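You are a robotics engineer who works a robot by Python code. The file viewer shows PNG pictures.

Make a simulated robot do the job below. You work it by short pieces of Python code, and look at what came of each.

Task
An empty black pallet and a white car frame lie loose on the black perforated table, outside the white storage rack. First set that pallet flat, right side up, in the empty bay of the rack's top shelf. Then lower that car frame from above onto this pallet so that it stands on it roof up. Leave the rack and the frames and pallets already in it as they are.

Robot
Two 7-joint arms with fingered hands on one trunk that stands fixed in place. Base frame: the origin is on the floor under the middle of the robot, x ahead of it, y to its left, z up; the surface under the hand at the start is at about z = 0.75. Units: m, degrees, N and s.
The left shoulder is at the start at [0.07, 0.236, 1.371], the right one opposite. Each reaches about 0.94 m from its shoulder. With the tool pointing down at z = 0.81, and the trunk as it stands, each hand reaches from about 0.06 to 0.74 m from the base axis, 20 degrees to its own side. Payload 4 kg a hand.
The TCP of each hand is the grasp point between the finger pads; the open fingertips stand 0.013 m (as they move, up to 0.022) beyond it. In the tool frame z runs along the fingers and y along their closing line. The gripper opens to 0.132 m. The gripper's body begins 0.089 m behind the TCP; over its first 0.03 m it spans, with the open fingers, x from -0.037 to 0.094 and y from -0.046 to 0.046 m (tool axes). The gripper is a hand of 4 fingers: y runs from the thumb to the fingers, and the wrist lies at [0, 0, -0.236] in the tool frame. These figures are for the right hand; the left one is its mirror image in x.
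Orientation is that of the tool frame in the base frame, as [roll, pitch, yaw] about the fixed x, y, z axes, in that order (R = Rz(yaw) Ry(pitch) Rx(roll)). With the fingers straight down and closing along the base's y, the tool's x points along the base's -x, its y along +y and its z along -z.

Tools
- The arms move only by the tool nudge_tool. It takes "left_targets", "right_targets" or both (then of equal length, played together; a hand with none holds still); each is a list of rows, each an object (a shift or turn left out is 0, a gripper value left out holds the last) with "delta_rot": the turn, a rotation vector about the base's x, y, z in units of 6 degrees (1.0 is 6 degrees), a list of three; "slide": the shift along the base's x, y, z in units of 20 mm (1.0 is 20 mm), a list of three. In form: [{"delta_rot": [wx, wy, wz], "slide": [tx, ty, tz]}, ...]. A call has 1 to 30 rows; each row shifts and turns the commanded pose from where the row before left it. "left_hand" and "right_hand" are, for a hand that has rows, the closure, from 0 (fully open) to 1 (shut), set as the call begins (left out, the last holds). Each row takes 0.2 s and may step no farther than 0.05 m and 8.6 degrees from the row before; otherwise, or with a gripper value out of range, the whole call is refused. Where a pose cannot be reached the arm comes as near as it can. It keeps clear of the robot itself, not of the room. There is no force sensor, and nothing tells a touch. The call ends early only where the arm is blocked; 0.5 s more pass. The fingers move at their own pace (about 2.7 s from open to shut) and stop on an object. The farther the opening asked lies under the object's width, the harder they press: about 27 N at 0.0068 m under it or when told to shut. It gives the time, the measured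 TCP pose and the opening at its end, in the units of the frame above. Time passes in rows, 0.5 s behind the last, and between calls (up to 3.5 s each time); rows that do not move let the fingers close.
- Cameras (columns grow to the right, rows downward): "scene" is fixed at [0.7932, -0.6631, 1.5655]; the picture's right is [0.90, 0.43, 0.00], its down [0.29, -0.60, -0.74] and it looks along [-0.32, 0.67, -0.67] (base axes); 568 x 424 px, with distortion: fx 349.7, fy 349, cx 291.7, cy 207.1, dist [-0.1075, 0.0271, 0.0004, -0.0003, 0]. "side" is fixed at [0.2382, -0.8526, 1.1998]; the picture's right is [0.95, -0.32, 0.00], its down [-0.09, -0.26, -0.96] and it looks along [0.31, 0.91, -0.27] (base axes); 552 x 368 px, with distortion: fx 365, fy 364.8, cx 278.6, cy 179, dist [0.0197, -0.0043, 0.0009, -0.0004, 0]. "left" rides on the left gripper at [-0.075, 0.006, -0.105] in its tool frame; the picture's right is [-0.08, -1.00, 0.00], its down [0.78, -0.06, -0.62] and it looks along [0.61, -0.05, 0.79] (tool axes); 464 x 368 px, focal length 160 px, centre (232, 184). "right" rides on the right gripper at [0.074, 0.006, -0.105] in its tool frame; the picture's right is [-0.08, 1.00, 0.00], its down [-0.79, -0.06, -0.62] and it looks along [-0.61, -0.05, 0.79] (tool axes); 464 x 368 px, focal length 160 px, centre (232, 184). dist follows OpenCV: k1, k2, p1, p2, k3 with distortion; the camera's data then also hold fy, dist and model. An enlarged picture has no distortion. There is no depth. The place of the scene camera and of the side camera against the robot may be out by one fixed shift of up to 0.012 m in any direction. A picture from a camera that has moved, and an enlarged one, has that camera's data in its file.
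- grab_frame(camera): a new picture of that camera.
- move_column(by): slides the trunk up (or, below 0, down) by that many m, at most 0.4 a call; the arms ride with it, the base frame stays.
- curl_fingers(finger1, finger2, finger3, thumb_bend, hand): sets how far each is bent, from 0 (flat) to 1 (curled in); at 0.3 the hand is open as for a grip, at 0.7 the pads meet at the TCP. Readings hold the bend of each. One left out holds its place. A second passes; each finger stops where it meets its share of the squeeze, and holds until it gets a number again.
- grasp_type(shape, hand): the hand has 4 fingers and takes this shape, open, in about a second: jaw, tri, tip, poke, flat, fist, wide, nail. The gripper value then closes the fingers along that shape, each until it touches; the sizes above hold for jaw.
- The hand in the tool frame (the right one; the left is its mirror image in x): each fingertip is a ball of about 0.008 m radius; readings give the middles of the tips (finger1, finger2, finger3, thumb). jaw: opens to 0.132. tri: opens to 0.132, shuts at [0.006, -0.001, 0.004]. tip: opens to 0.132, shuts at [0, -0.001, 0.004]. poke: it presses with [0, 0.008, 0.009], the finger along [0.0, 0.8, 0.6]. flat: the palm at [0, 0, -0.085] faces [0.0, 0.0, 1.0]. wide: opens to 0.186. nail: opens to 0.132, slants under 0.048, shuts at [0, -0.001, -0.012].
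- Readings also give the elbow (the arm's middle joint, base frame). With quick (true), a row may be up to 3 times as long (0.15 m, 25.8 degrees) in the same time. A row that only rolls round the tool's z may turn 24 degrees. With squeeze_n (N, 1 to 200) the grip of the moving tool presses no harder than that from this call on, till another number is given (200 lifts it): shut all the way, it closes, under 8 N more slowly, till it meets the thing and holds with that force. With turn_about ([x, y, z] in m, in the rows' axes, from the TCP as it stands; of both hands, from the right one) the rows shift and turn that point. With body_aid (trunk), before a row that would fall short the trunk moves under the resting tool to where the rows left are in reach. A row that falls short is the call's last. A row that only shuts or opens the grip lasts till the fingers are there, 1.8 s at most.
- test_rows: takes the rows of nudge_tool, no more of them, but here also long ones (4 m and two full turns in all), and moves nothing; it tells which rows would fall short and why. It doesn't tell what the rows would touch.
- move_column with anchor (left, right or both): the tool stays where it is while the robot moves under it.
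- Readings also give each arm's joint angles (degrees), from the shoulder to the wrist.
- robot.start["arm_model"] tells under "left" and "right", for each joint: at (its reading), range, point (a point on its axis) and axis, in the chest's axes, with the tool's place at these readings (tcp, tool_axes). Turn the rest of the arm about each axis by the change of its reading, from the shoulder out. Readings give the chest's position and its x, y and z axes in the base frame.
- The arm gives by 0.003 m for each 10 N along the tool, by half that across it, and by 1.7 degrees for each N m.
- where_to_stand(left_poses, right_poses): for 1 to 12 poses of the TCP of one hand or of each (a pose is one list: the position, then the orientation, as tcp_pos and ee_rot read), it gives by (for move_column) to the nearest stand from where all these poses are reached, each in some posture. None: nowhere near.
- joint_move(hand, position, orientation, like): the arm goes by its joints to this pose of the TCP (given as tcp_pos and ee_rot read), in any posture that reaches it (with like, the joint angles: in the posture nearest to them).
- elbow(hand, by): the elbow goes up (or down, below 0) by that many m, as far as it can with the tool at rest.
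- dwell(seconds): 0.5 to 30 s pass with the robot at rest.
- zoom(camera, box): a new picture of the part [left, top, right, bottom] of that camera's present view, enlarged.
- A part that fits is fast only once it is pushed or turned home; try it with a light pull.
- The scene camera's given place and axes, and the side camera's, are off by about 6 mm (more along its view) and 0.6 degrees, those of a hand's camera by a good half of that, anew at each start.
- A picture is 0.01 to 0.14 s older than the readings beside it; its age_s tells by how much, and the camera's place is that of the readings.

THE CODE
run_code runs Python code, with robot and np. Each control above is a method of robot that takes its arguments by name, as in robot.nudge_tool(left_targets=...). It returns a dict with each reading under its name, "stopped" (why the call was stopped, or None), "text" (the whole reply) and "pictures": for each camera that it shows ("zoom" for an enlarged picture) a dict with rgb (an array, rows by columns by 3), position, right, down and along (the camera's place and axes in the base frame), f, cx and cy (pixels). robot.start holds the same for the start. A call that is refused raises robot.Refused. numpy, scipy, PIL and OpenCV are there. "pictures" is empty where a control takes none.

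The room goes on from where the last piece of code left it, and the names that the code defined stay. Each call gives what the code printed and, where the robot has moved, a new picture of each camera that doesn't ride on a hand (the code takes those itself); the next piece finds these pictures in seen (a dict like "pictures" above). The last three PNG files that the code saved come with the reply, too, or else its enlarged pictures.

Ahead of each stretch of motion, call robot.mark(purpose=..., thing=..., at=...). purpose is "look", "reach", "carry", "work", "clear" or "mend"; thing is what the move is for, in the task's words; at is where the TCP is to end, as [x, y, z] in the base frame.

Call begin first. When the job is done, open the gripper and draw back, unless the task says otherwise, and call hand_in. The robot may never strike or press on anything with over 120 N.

Request:
begin()

```text
The code runs in /workdir/runs/start0.
time_s: 0.0
left_tcp_pos: [0.5863, 0.1432, 1.2312]
left_ee_rot: [-180.0, -0.1, 180.0]
left_width: 0.132
left_shape: jaw
left_bend: [0.3, 0.3, 0.3, 0.3]
left_fingertips: [[-0.0231, 0.0744, 0.0046], [0.0, 0.0742, 0.0049], [0.0231, 0.074, 0.0047], [0.0004, -0.076, 0.0029]]
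left_joint angles: [127.3, 19.1, -120.7, 83.7, -77.6, 36.4, -121.0]
left_elbow: [0.3485, 0.3214, 1.5619]
right_tcp_pos: [0.3904, -0.287, 1.2565]
right_ee_rot: [179.9, 0.0, 180.0]
right_width: 0.1319
right_shape: jaw
right_bend: [0.3, 0.3, 0.3, 0.3]
right_fingertips: [[0.0229, 0.074, 0.0053], [0.0001, 0.0743, 0.0059], [-0.0226, 0.0735, 0.0054], [0.0003, -0.0751, 0.0037]]
right_joint angles: [-7.3, 141.9, 23.8, 130.7, -56.0, 42.4, 69.4]
right_elbow: [0.1326, -0.441, 1.6458]
trunk travel left (down, up): [-0.85, 0.09]
chest position: [0.0052, -0.0008, 1.3704]
chest axes: [[1.0, -0.0004, -0.0032], [0.0004, 1.0, 0.0006], [0.0032, -0.0006, 1.0]]
at 0 s; pictures: scene, side
```

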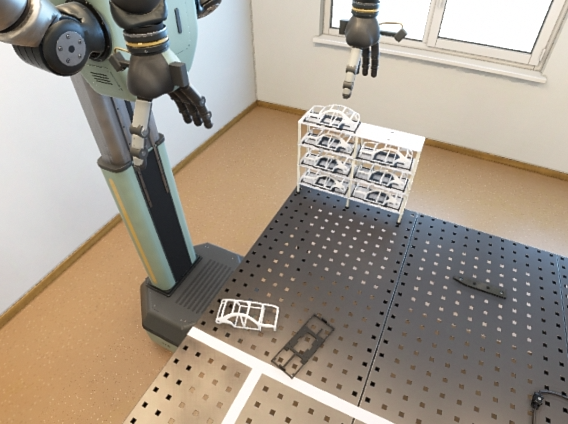

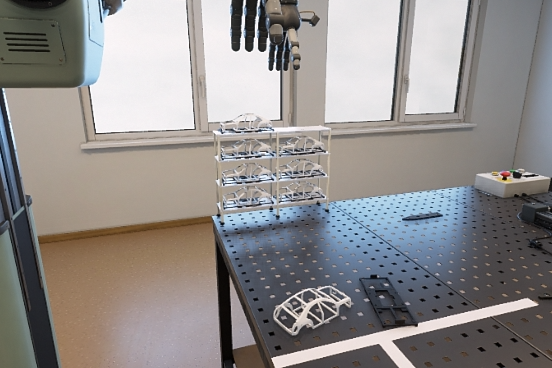

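```python
from PIL import Image
import cv2, json
print({k:v for k,v in robot.start.items() if k not in('pictures','text')})
def save(p,name):
    Image.fromarray(np.asarray(p['rgb']).astype(np.uint8)).save(name)
def cd(p): return {k:v for k,v in p.items() if k!='rgb'}
Z={}
def zoom(cam,box,name):
    r=robot.zoom(camera=cam,box=box)
    p=r['pictures']['zoom']; Z[name]=p; save(p,name+'.png'); print(name,p['rgb'].shape,cd(p)); return p
zoom('scene',[205,280,345,390],'sc_obj')
zoom('side',[265,255,425,350],'si_obj')
zoom('scene',[285,90,435,230],'sc_rack')
```

```text
{'stopped': None, 'time_s': 0.0, 'left_tcp_pos': [0.5863, 0.1432, 1.2312], 'left_ee_rot': [-180.0, -0.1, 180.0], 'left_width': 0.132, 'left_shape': 'jaw', 'left_bend': [0.3, 0.3, 0.3, 0.3], 'left_fingertips': [[-0.0231, 0.0744, 0.0046], [0.0, 0.0742, 0.0049], [0.0231, 0.074, 0.0047], [0.0004, -0.076, 0.0029]], 'left_joint angles': [127.3, 19.1, -120.7, 83.7, -77.6, 36.4, -121.0], 'left_elbow': [0.3485, 0.3214, 1.5619], 'right_tcp_pos': [0.3904, -0.287, 1.2565], 'right_ee_rot': [179.9, 0.0, 180.0], 'right_width': 0.1319, 'right_shape': 'jaw', 'right_bend': [0.3, 0.3, 0.3, 0.3], 'right_fingertips': [[0.0229, 0.074, 0.0053], [0.0001, 0.0743, 0.0059], [-0.0226, 0.0735, 0.0054], [0.0003, -0.0751, 0.0037]], 'right_joint angles': [-7.3, 141.9, 23.8, 130.7, -56.0, 42.4, 69.4], 'right_elbow': [0.1326, -0.441, 1.6458], 'trunk travel left (down, up)': [-0.85, 0.09], 'chest position': [0.0052, -0.0008, 1.3704], 'chest axes': [[1.0, -0.0004, -0.0032], [0.0004, 1.0, 0.0006], [0.0032, -0.0006, 1.0]], 'arm_model': {'left': {'at': [127.26, 19.09, -120.65, 83.75, -77.61, 36.38, -120.95], 'range': [[-66.0, 170.0], [-23.0, 147.0], [-147.0, 147.0], [2.0, 144.0], [-84.0, 84.0], [-115.0, 115.0], [-172.0, 172.0]], 'point': [[0.0657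, 0.1631, 0.0004], [0.0657, 0.2363, 0.0003], [0.1439, 0.2704, 0.0602], [0.343, 0.3245, 0.1925], [0.5361, 0.121, 0.1638], [0.5763, 0.1449, 0.1008], [0.5766, 0.1449, 0.0458]], 'axis': [[0.0, -1.0, 0.0006], [-0.6079, 0.0005, 0.794], [-0.7504, -0.3273, -0.5743], [0.3906, 0.4813, -0.7847], [-0.6878, -0.414, -0.5963], [-0.5138, 0.8579, -0.003], [-0.0049, 0.0005, 1.0]], 'slides': [False, False, False, False, False, False, False], 'tcp': [0.5775, 0.1448, -0.1356], 'tool_axes': [[-1.0, 0.0006, -0.0049], [0.0006, 1.0, -0.0005], [0.0049, -0.0005, -1.0]]}, 'right': {'at': [-7.32, 141.89, 23.78, 130.75, -55.99, 42.44, 69.37], 'range': [[-66.0, 170.0], [-23.0, 147.0], [-147.0, 147.0], [2.0, 144.0], [-84.0, 84.0], [-115.0, 115.0], [-172.0, 172.0]], 'point': [[0.0657, -0.1614, 0.0006], [0.0657, -0.2347, 0.0006], [0.0758, -0.299, 0.082], [0.1291, -0.4389, 0.2761], [0.3321, -0.267, 0.1828], [0.382, -0.2856, 0.1252], [0.3823, -0.2856, 0.0702]], 'axis': [[0.0, -1.0, 0.0006], [-0.9923, 0.0001, 0.1242], [0.0977, -0.6167, 0.7811], [-0.3299, 0.7204, 0.6101], [0.6869, -0.2601, 0.6786], [0.3523, 0.9359, 0.0021], [0.0056, 0.0002, -1.0]], 'slides': [False, False, False, False, False, False, False], 'tcp': [0.3833, -0.2856, -0.1111], 'tool_axes': [[-1.0, 0.0, -0.0056], [0.0, 1.0, 0.0002], [0.0056, 0.0002, -1.0]]}}}
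sc_obj (421, 568, 3) {'position': array([ 0.7932, -0.6631,  1.5655]), 'right': array([0.9037, 0.4281, 0.    ]), 'down': array([ 0.2866, -0.605 , -0.7429]), 'along': array([-0.318 ,  0.6714, -0.6694]), 'f': 1265.0, 'cx': 346.8, 'cy': -265.5, 'age_s': 0.069}
si_obj (372, 552, 3) {'position': array([ 0.2382, -0.8526,  1.1998]), 'right': array([ 0.9483, -0.3174,  0.    ]), 'down': array([-0.086 , -0.2571, -0.9625]), 'along': array([ 0.3055,  0.9128, -0.2711]), 'f': 1263.1, 'cx': 47.0, 'cy': -239.3, 'age_s': 0.085}
sc_rack (421, 568, 3) {'position': array([ 0.7932, -0.6631,  1.5655]), 'right': array([0.9037, 0.4281, 0.    ]), 'down': array([ 0.2866, -0.605 , -0.7429]), 'along': array([-0.318 ,  0.6714, -0.6694]), 'f': 1020.4, 'cx': 78.2, 'cy': 353.1, 'age_s': 0.069}
at 0 s; pictures: sc_obj.png, si_obj.png, sc_rack.png
```

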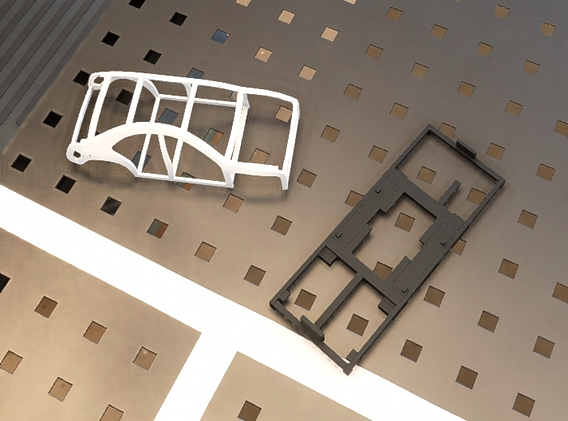

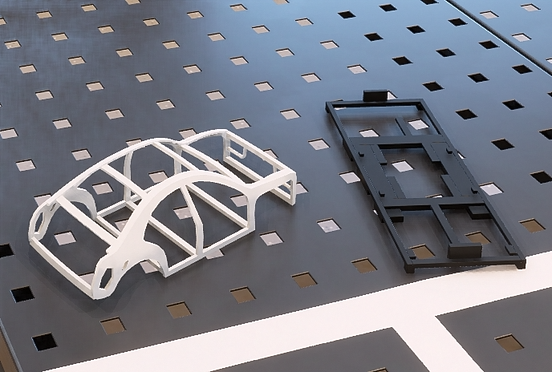

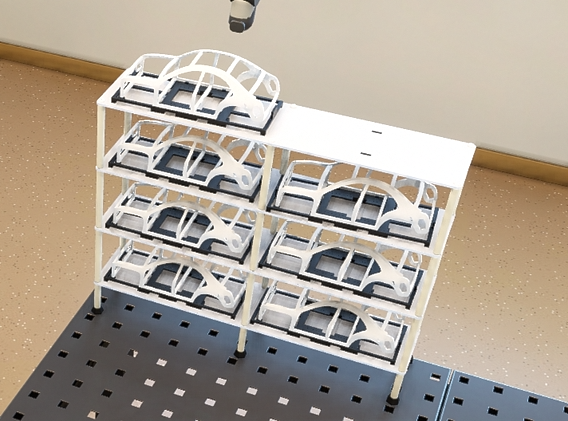

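```python
def up(p,name,s=2):
    im=Image.fromarray(np.asarray(p['rgb']).astype(np.uint8)); im=im.resize((im.width*s,im.height*s),Image.BICUBIC); im.save(name)
def zoom(cam,box,name,s=2):
    r=robot.zoom(camera=cam,box=box)
    p=r['pictures']['zoom']; Z[name]=p; up(p,name+'.png',s); print(name,p['rgb'].shape,p['f'],p['cx'],p['cy']); return p
zoom('scene',[258,310,353,381],'sc_pal')
zoom('side',[342,268,434,330],'si_pal')
zoom('side',[268,277,360,339],'si_car')
```

```text
sc_pal (421, 568, 3) 1953.8 204.1 -581.4
si_pal (372, 552, 3) 2198.6 -380.2 -533.6
si_car (372, 552, 3) 2194.7 63.4 -587.0
at 0 s; pictures: sc_pal.png, si_pal.png, si_car.png
```

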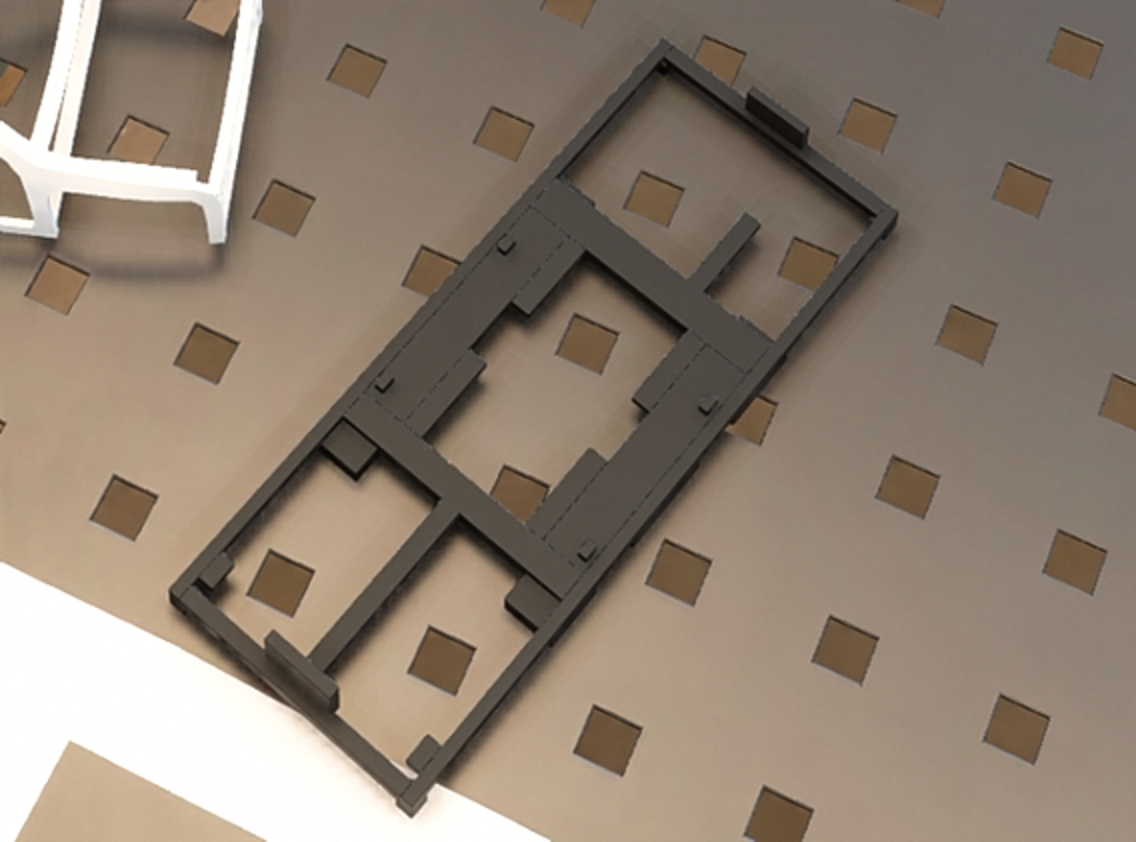

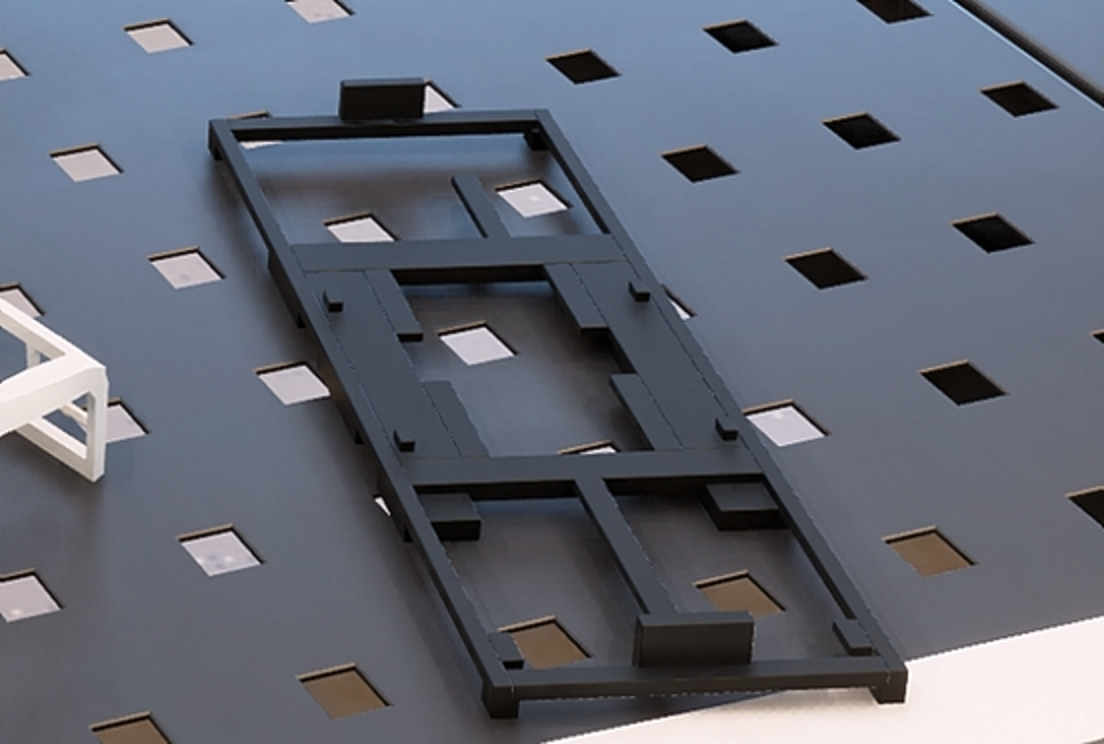

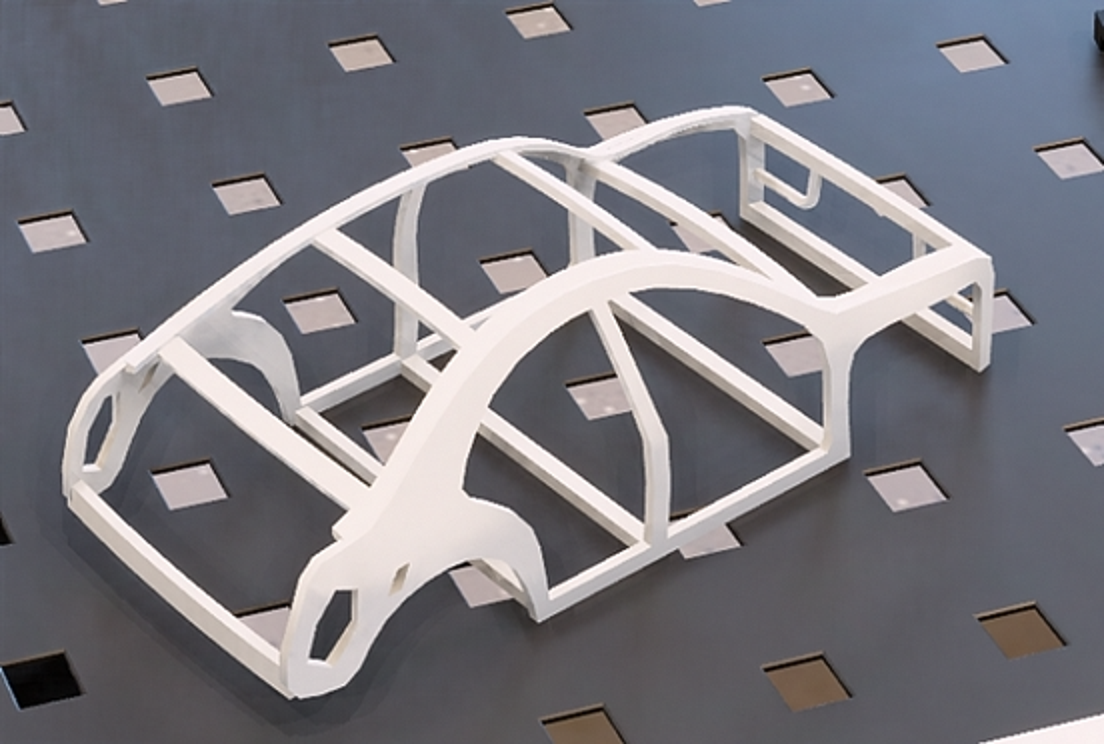

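```python
zoom('scene',[285,92,380,163],'sc_top1')
zoom('scene',[340,102,435,173],'sc_top2')
zoom('side',[205,100,297,162],'si_top1')
```

```text
sc_top1 (421, 568, 3) 2010.1 44.8 675.5
sc_top2 (421, 568, 3) 1987.7 -273.0 615.8
si_top1 (372, 552, 3) 2189.9 441.4 474.0
at 0 s; pictures: sc_top1.png, sc_top2.png, si_top1.png
```

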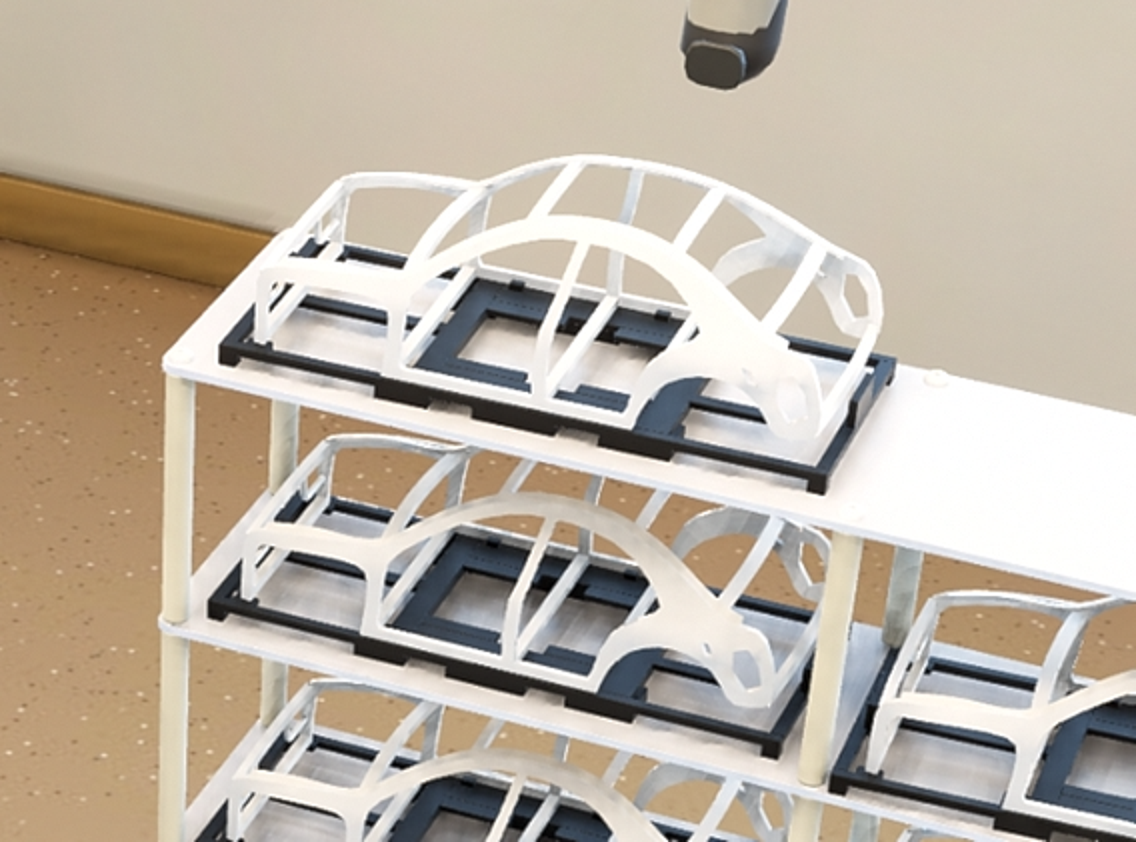

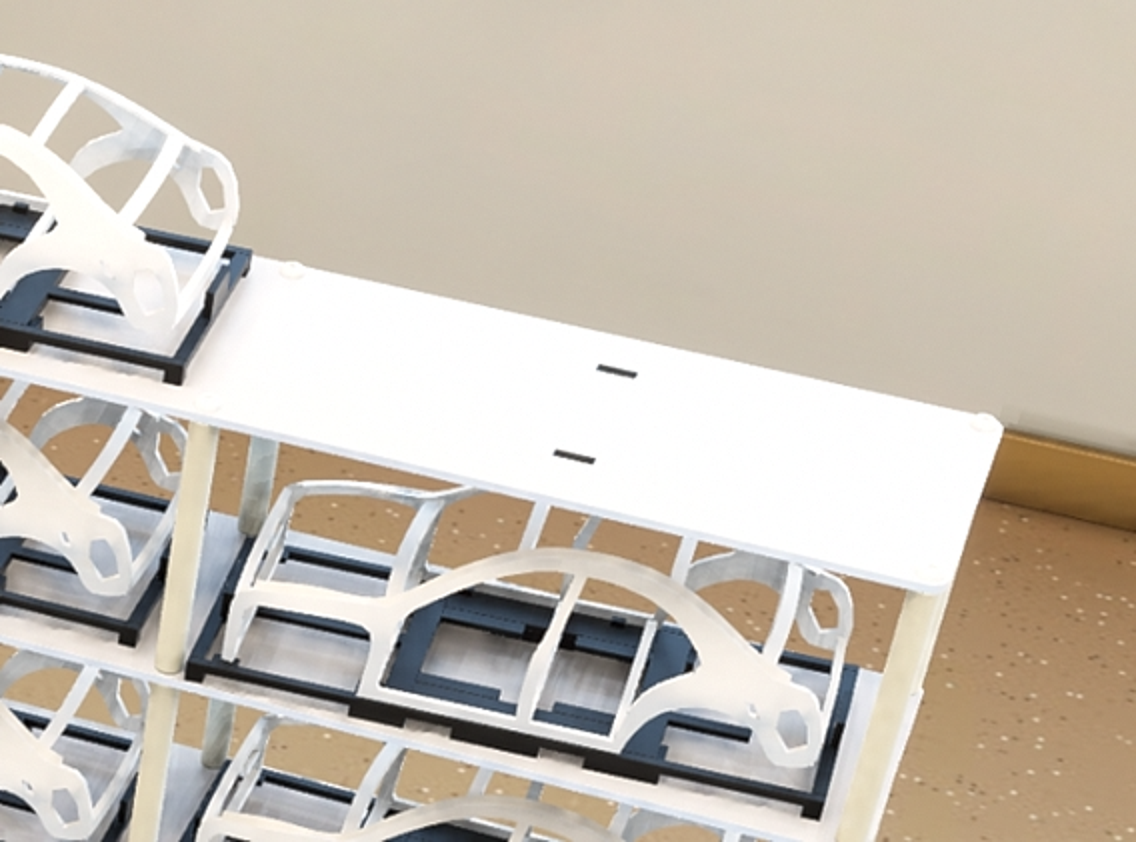

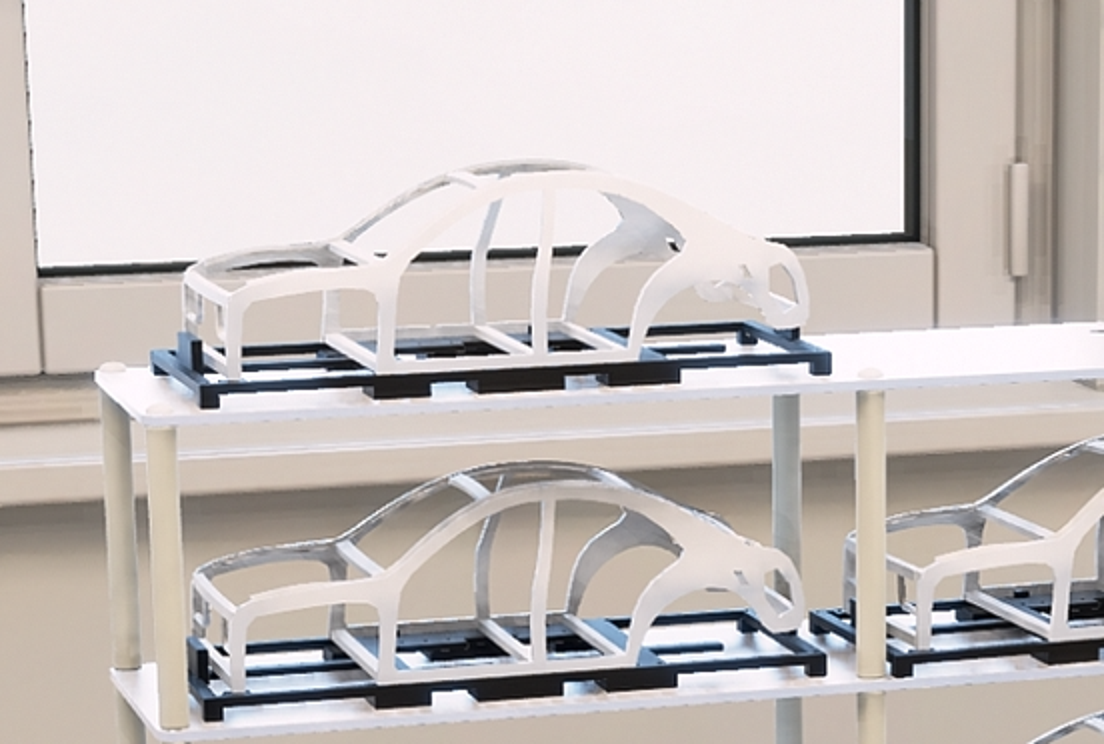

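```python
def ray(p,u,v,s=2):
    if isinstance(p,str): p=Z[p]
    u=(u+0.5)/s-0.5; v=(v+0.5)/s-0.5
    d=np.array(p['along'])+np.array(p['right'])*(u-p['cx'])/p['f']+np.array(p['down'])*(v-p['cy'])/p['f']
    return np.array(p['position']),d/np.linalg.norm(d)
def tri(*obs):
    A=np.zeros((3,3));b=np.zeros(3);R=[ray(*o) for o in obs]
    for o,d in R:
        M=np.eye(3)-np.outer(d,d);A+=M;b+=M@o
    X=np.linalg.solve(A,b)
    return X,[np.linalg.norm(np.cross(X-o,d)) for o,d in R]
def onz(p,u,v,z,s=2):
    o,d=ray(p,u,v,s); return o+d*(z-o[2])/d[2]
def proj(p,X,s=2):
    if isinstance(p,str): p=Z[p]
    d=np.asarray(X)-np.array(p['position']); z=d@np.array(p['along'])
    u=p['cx']+p['f']*(d@np.array(p['right']))/z; v=p['cy']+p['f']*(d@np.array(p['down']))/z
    return np.array([(u+.5)*s-.5,(v+.5)*s-.5]).T
np.set_printoptions(precision=4,suppress=True)
pal={'FL':((169,592),(491,686)),'FR':((412,804),(906,668)),'RL':((663,40),(209,121)),'RR':((898,213),(547,109)),
 'pinRL':((506,242),(333,295)),'pinRR':((708,402),(639,286)),'pinFL':((384,382),(404,434)),'pinFR':((587,547),(726,422))}
for k,(a,b) in pal.items(): print(k,*tri(('sc_pal',*a),('si_pal',*b)))
zoom('side',[255,100,347,162],'si_top2')
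zoom('scene',[208,285,303,356],'sc_car')
zoom('side',[200,160,340,235],'si_rackfoot')
```

```text
FL [ 0.5993 -0.367   0.7621] [np.float64(0.003486873565302491), np.float64(0.003486873565302444)]
FR [ 0.662  -0.3835  0.7621] [np.float64(0.003614046877911327), np.float64(0.003614046877911205)]
RL [ 0.643  -0.2082  0.7617] [np.float64(0.004567112051435279), np.float64(0.004567112051435364)]
RR [ 0.7059 -0.2251  0.7617] [np.float64(0.004332474058717155), np.float64(0.004332474058717181)]
pinRL [ 0.6313 -0.2698  0.7644] [np.float64(0.004429780665327578), np.float64(0.004429780665327451)]
pinRR [ 0.6844 -0.2838  0.7637] [np.float64(0.00412964498344512), np.float64(0.004129644983445127)]
pinFL [ 0.6206 -0.3093  0.7643] [np.float64(0.00394292336452177), np.float64(0.003942923364521804)]
pinFR [ 0.6734 -0.3232  0.764 ] [np.float64(0.003956088531433932), np.float64(0.003956088531433849)]
si_top2 (372, 552, 3) 2190.8 141.6 474.3
sc_car (421, 568, 3) 1975.5 493.5 -443.1
si_rackfoot (372, 552, 3) 1440.0 309.7 113.1
at 0 s; pictures: si_top2.png, sc_car.png, si_rackfoot.png
```

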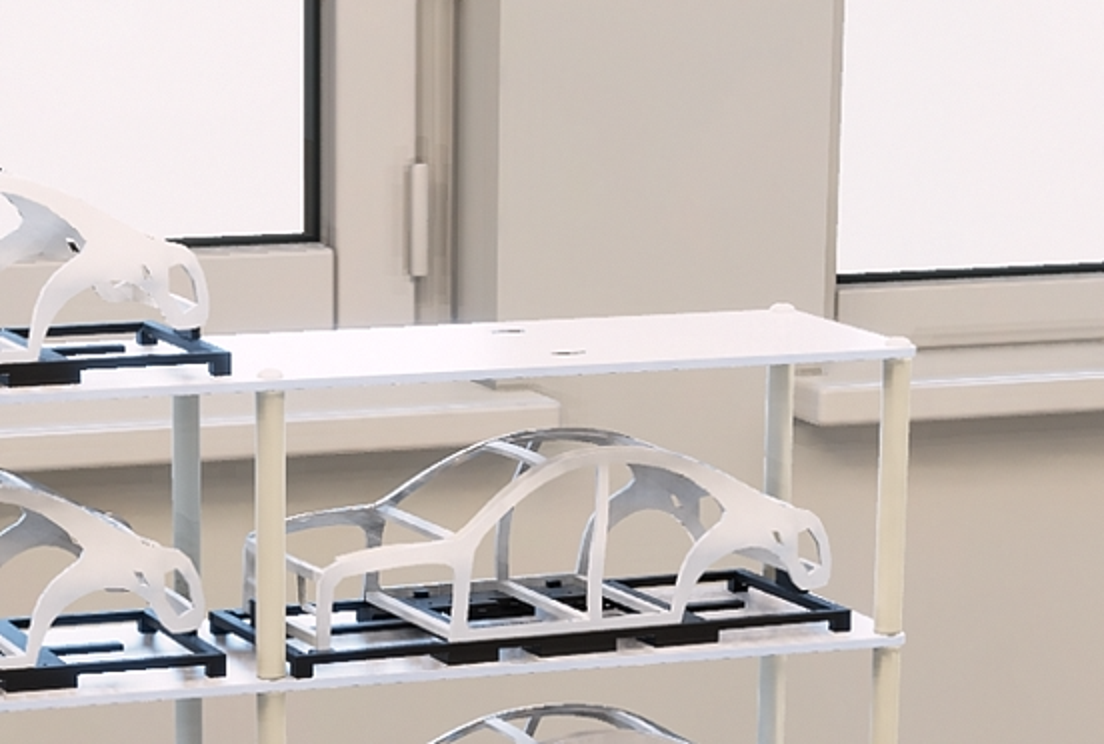

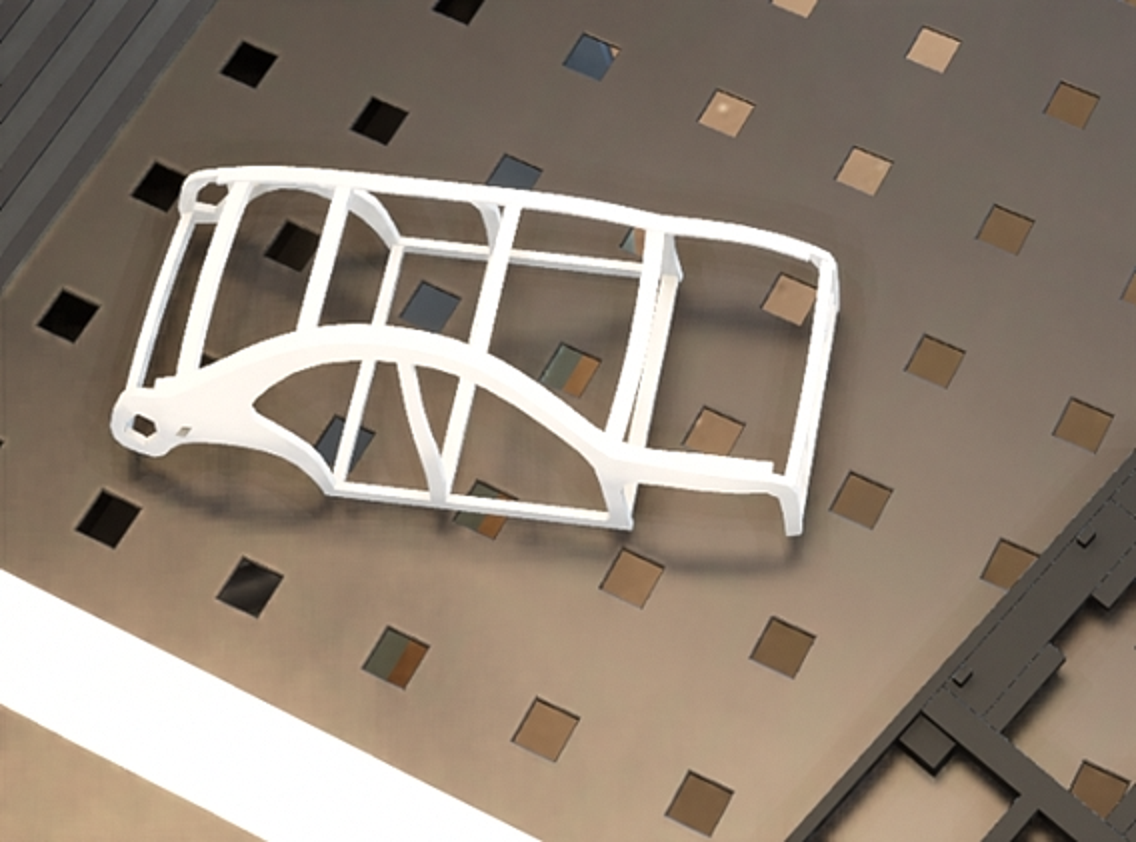

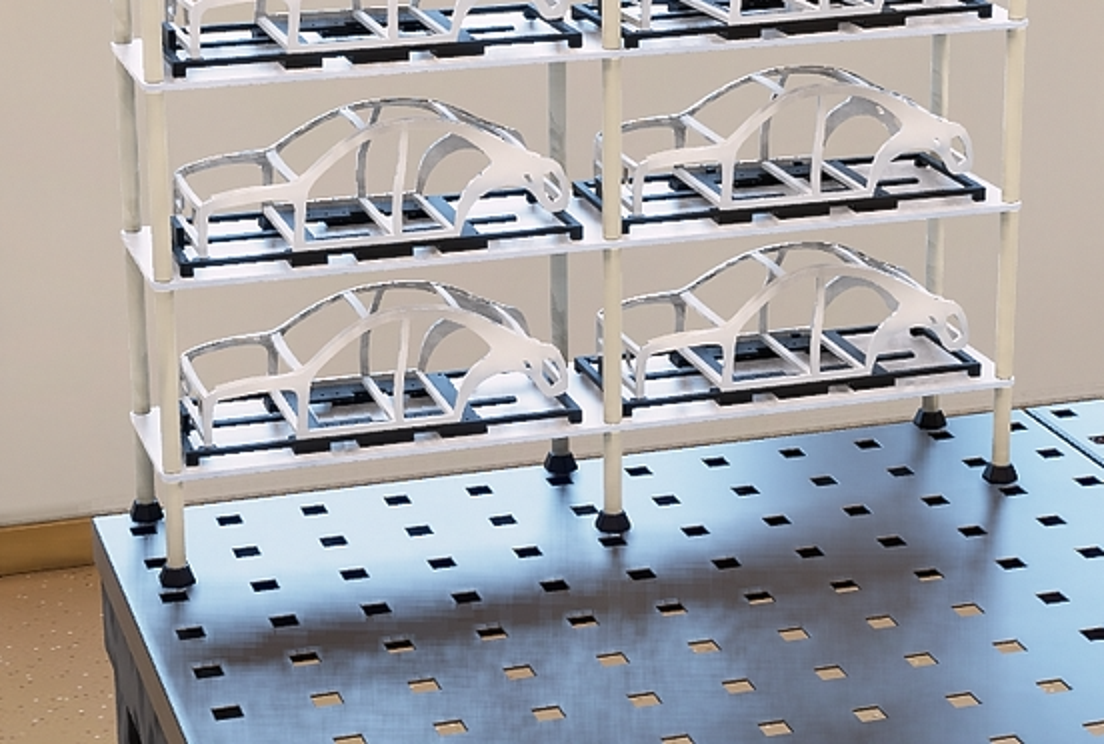

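```python
pts={'slotN':(('sc_top2',574,457),('si_top2',568,353)),'slotF':(('sc_top2',617,371),('si_top2',507,331)),
'postFarR':(('sc_top2',983,420),('si_top2',782,307)),'postNearM':(('sc_top2',208,402),('si_top2',269,373)),'postNearR':(('sc_top2',927,570),('si_top2',897,341)),
'npal_RN':(('sc_top1',826,477),('si_top1',831,353)),'npal_FN':(('sc_top1',219,347),('si_top1',200,386)),
'car_sillF':(('sc_car',632,529),('si_car',849,457)),'car_sillR':(('sc_car',331,494),('si_car',539,621)),'car_frontbot':(('sc_car',797,535),('si_car',985,370)),
'car_sillRfar':(('sc_car',397,244),('si_car',298,412))}
for k,o in pts.items(): print(k,*tri(*o))
def grab(cam,name,s=2):
    r=robot.grab_frame(camera=cam); p=r['pictures'][cam]; Z[name]=p; up(p,name+'.png',s); return p
print(cd(grab('left','L0')));print(cd(grab('right','R0')))
```

```text
slotN [0.6786 0.2372 1.0403] [np.float64(0.006609839648160016), np.float64(0.006609839648159759)]
slotF [0.6788 0.283  1.0405] [np.float64(0.006883807108258403), np.float64(0.006883807108258622)]
postFarR [0.768  0.2959 1.0418] [np.float64(0.006878383457728196), np.float64(0.006878383457727709)]
postNearM [0.5889 0.2212 1.0416] [np.float64(0.006921014672300841), np.float64(0.006921014672300769)]
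postNearR [0.7674 0.2202 1.0416] [np.float64(0.006419483816630338), np.float64(0.0064194838166301)]
npal_RN [0.58   0.2259 1.0466] [np.float64(0.007173804788085253), np.float64(0.007173804788085182)]
npal_FN [0.4155 0.2212 1.047 ] [np.float64(0.007606687345563269), np.float64(0.007606687345563201)]
car_sillF [ 0.5399 -0.3074  0.7568] [np.float64(0.004655651058066802), np.float64(0.004655651058066647)]
car_sillR [ 0.4763 -0.3286  0.7571] [np.float64(0.004610216877935623), np.float64(0.004610216877935669)]
car_frontbot [ 0.5728 -0.2929  0.7559] [np.float64(0.004636582232702745), np.float64(0.00463658223270263)]
car_sillRfar [ 0.4582 -0.2708  0.7596] [np.float64(0.005344411414514671), np.float64(0.0053444114145145515)]
{'position': array([0.6593, 0.1482, 1.336 ]), 'right': array([ 0.0756, -0.9972, -0.0005]), 'down': array([-0.7837, -0.0597,  0.6182]), 'along': array([-0.6164, -0.0463, -0.7861]), 'f': 160.5, 'cx': 232.0, 'cy': 184.0, 'age_s': 0.068}
{'position': array([ 0.3166, -0.2816,  1.3607]), 'right': array([ 0.0771,  0.9971, -0.    ]), 'down': array([ 0.7849, -0.0607,  0.6167]), 'along': array([ 0.6148, -0.0475, -0.7873]), 'f': 160.5, 'cx': 232.0, 'cy': 184.0, 'age_s': 0.094}
at 0 s; pictures: L0.png, R0.png
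```

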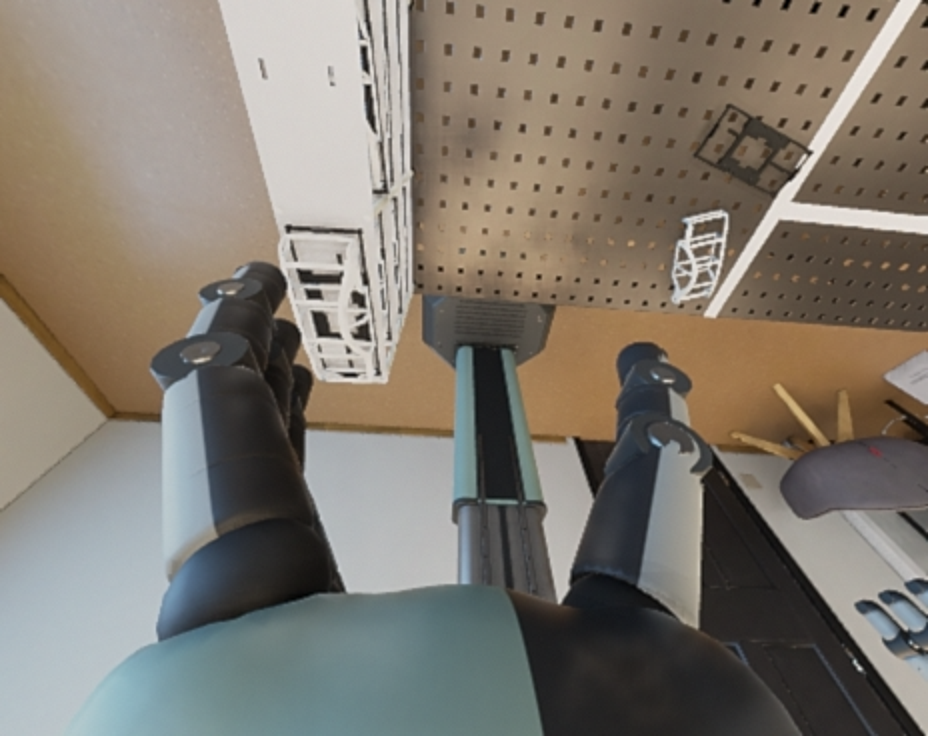

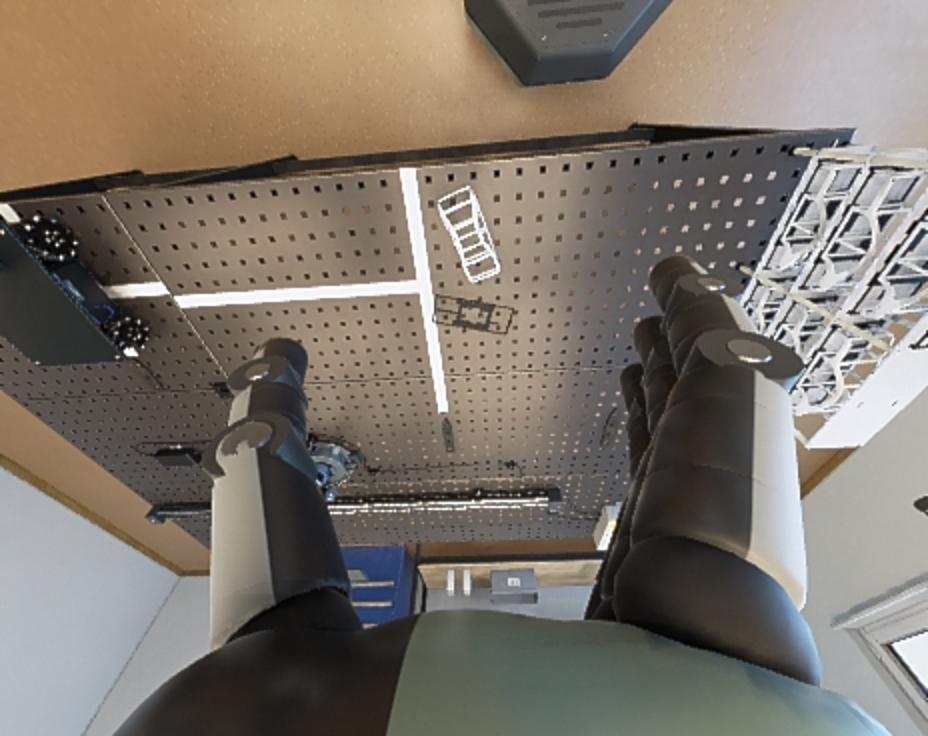

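```python
zoom('left',[100,0,215,92],'L0_bay')
zoom('left',[125,105,215,195],'L0_nb')
zoom('left',[320,45,440,160],'L0_obj')
```

```text
L0_bay (368, 464, 3) 642.0 530.0 736.0
L0_nb (368, 464, 3) 656.3 485.5 323.0
L0_obj (368, 464, 3) 513.6 -241.6 444.8
at 0 s; pictures: L0_bay.png, L0_nb.png, L0_obj.png
```

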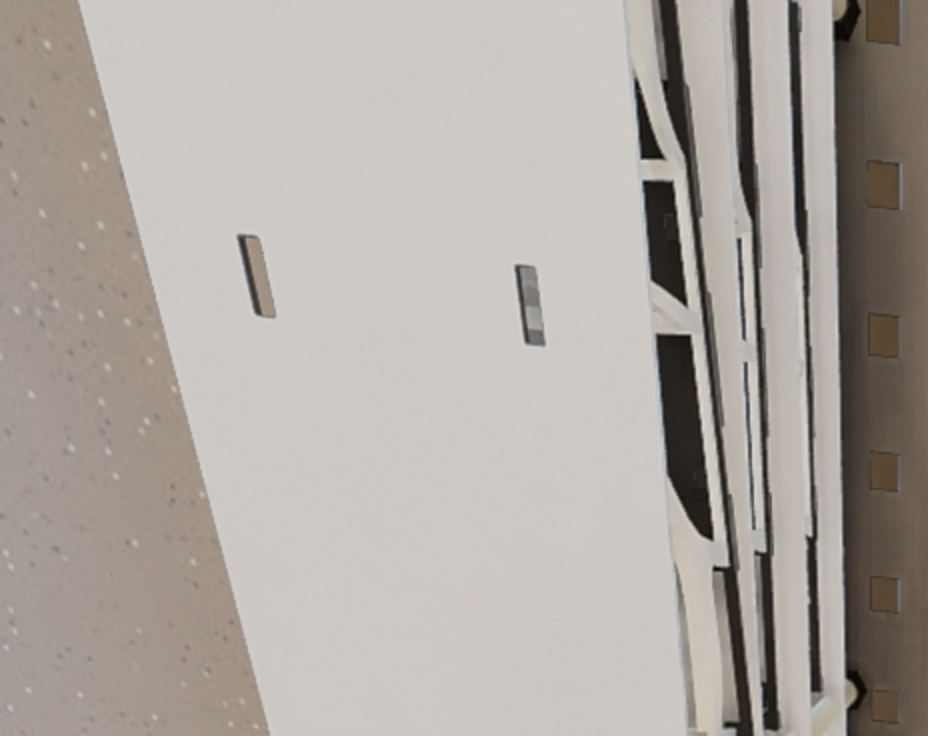

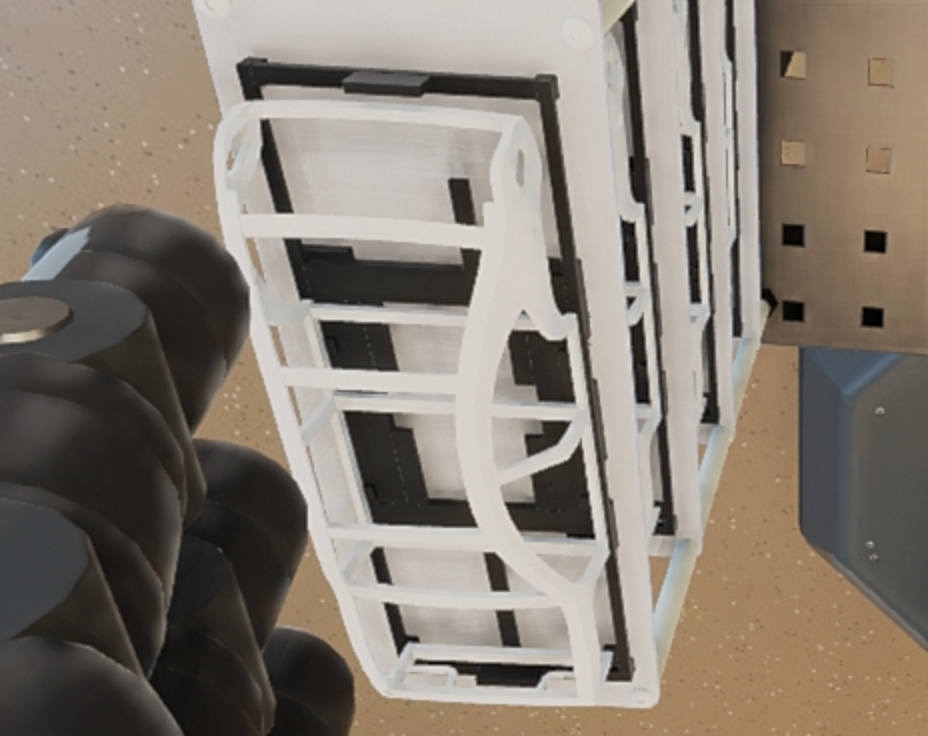

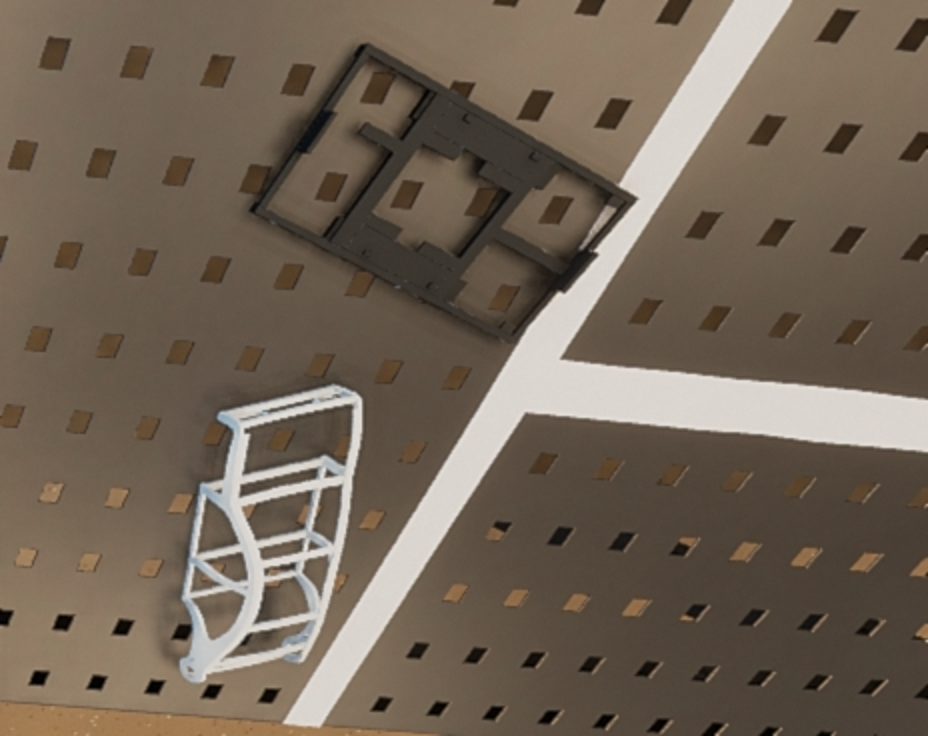

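```python
zoom('right',[200,85,280,148],'R0_car')
zoom('right',[200,125,280,188],'R0_pal')
zoom('right',[370,120,464,230],'R0_rack')
```

```text
R0_car (368, 464, 3) 930.9 185.6 575.5
R0_pal (368, 464, 3) 930.9 185.6 343.5
R0_rack (368, 464, 3) 537.0 -312.1 214.1
at 0 s; pictures: R0_car.png, R0_pal.png, R0_rack.png
```

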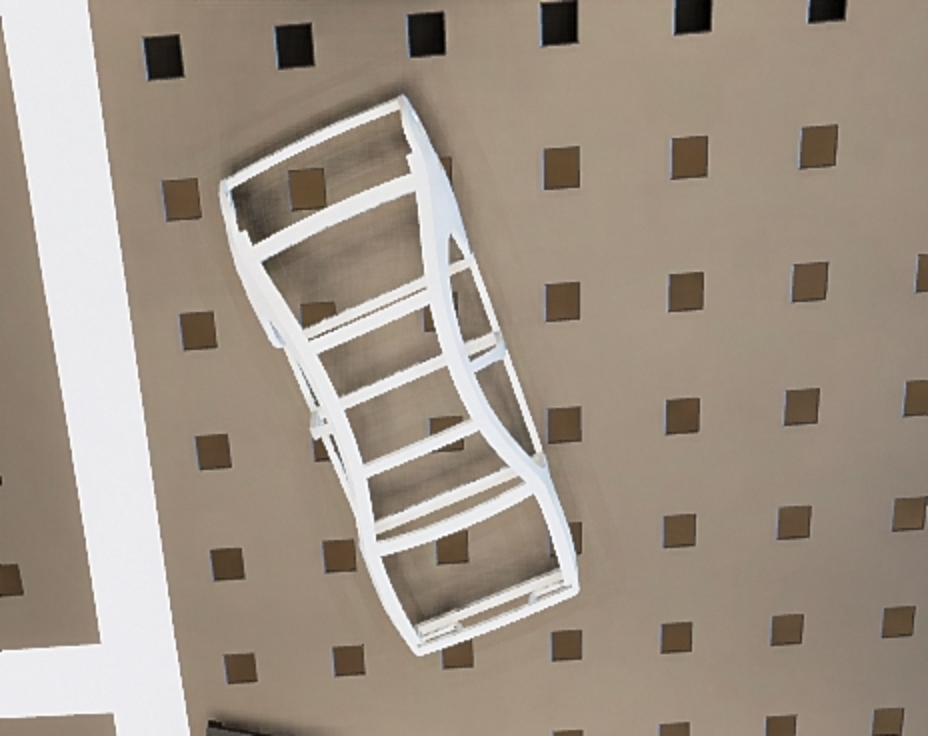

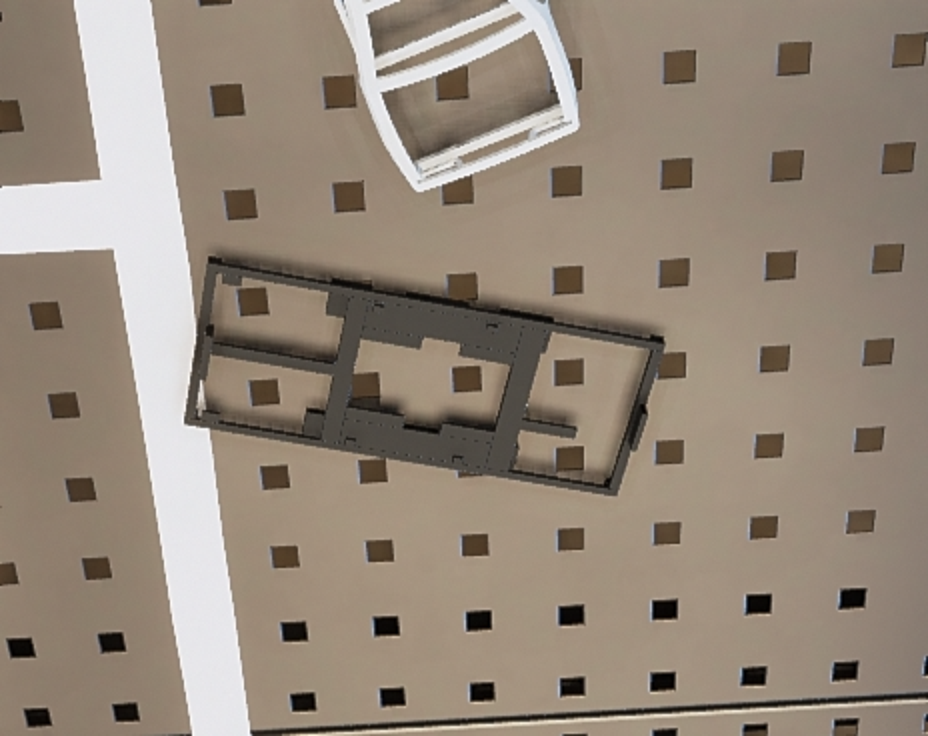

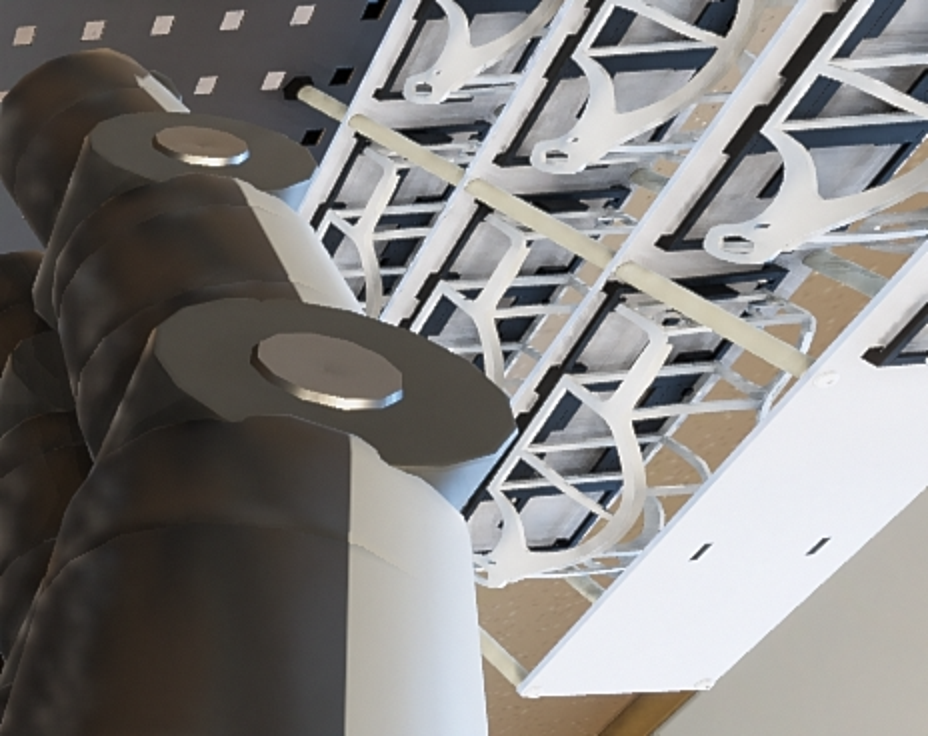

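```python
from scipy.spatial.transform import Rotation as Rot
from scipy.optimize import least_squares
def Rdown(yaw,leanv=(0,0)):
    # yaw: direction (deg) of tool +y in the base; leanv: (angle deg, direction deg toward which the wrist leans)
    R=Rot.from_euler('z',yaw-90,degrees=True)*Rot.from_matrix(np.diag([-1,1,-1.]))
    a,d=leanv; ax=np.array([-np.sin(np.radians(d)),np.cos(np.radians(d)),0])
    return Rot.from_rotvec(ax*np.radians(a))*R
def pose(p,R): return [float(x) for x in p]+[float(x) for x in R.as_euler('xyz',degrees=True)]
def wts(hand,poses):
    try:
        r=robot.where_to_stand(**{hand+'_poses':poses}); return r['text']
    except robot.Refused as e: return 'REF '+str(e)
P=[0.652,-0.296,0.76];B=[0.679,0.26,1.05];C=[0.50,-0.29,0.785]
for y in (164.6,-15.4): print('L pallet',y,wts('left',[pose(P,Rdown(y))]));print('R pallet',y,wts('right',[pose(P,Rdown(y))]))
for y in (90,-90): print('L bay',y,wts('left',[pose(B,Rdown(y))]));print('R bay',y,wts('right',[pose(B,Rdown(y))]))
for a in (30,45,60): print('R bay lean',a,wts('right',[pose(B,Rdown(-90,(a,180)))]))
for y in (108,-72):
  print('R car',y,wts('right',[pose(C,Rdown(y))]))
  for a in (0,10,20,30): print('L car',y,a,wts('left',[pose(C,Rdown(y,(a,108)))]))
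```

```text
L pallet 164.6 by: None
R pallet 164.6 by: -0.3
L pallet -15.4 by: None
R pallet -15.4 by: -0.3
L bay 90 by: 0.0
R bay 90 by: None
L bay -90 by: 0.0
R bay -90 by: None
R bay lean 30 by: None
R bay lean 45 by: None
R bay lean 60 by: None
R car 108 by: 0.0
L car 108 0 by: None
L car 108 10 by: None
L car 108 20 by: -0.3
L car 108 30 by: -0.3
R car -72 by: 0.0
L car -72 0 by: None
L car -72 10 by: None
L car -72 20 by: -0.3
L car -72 30 by: -0.3
at 0 s; pictures: scene, side
```

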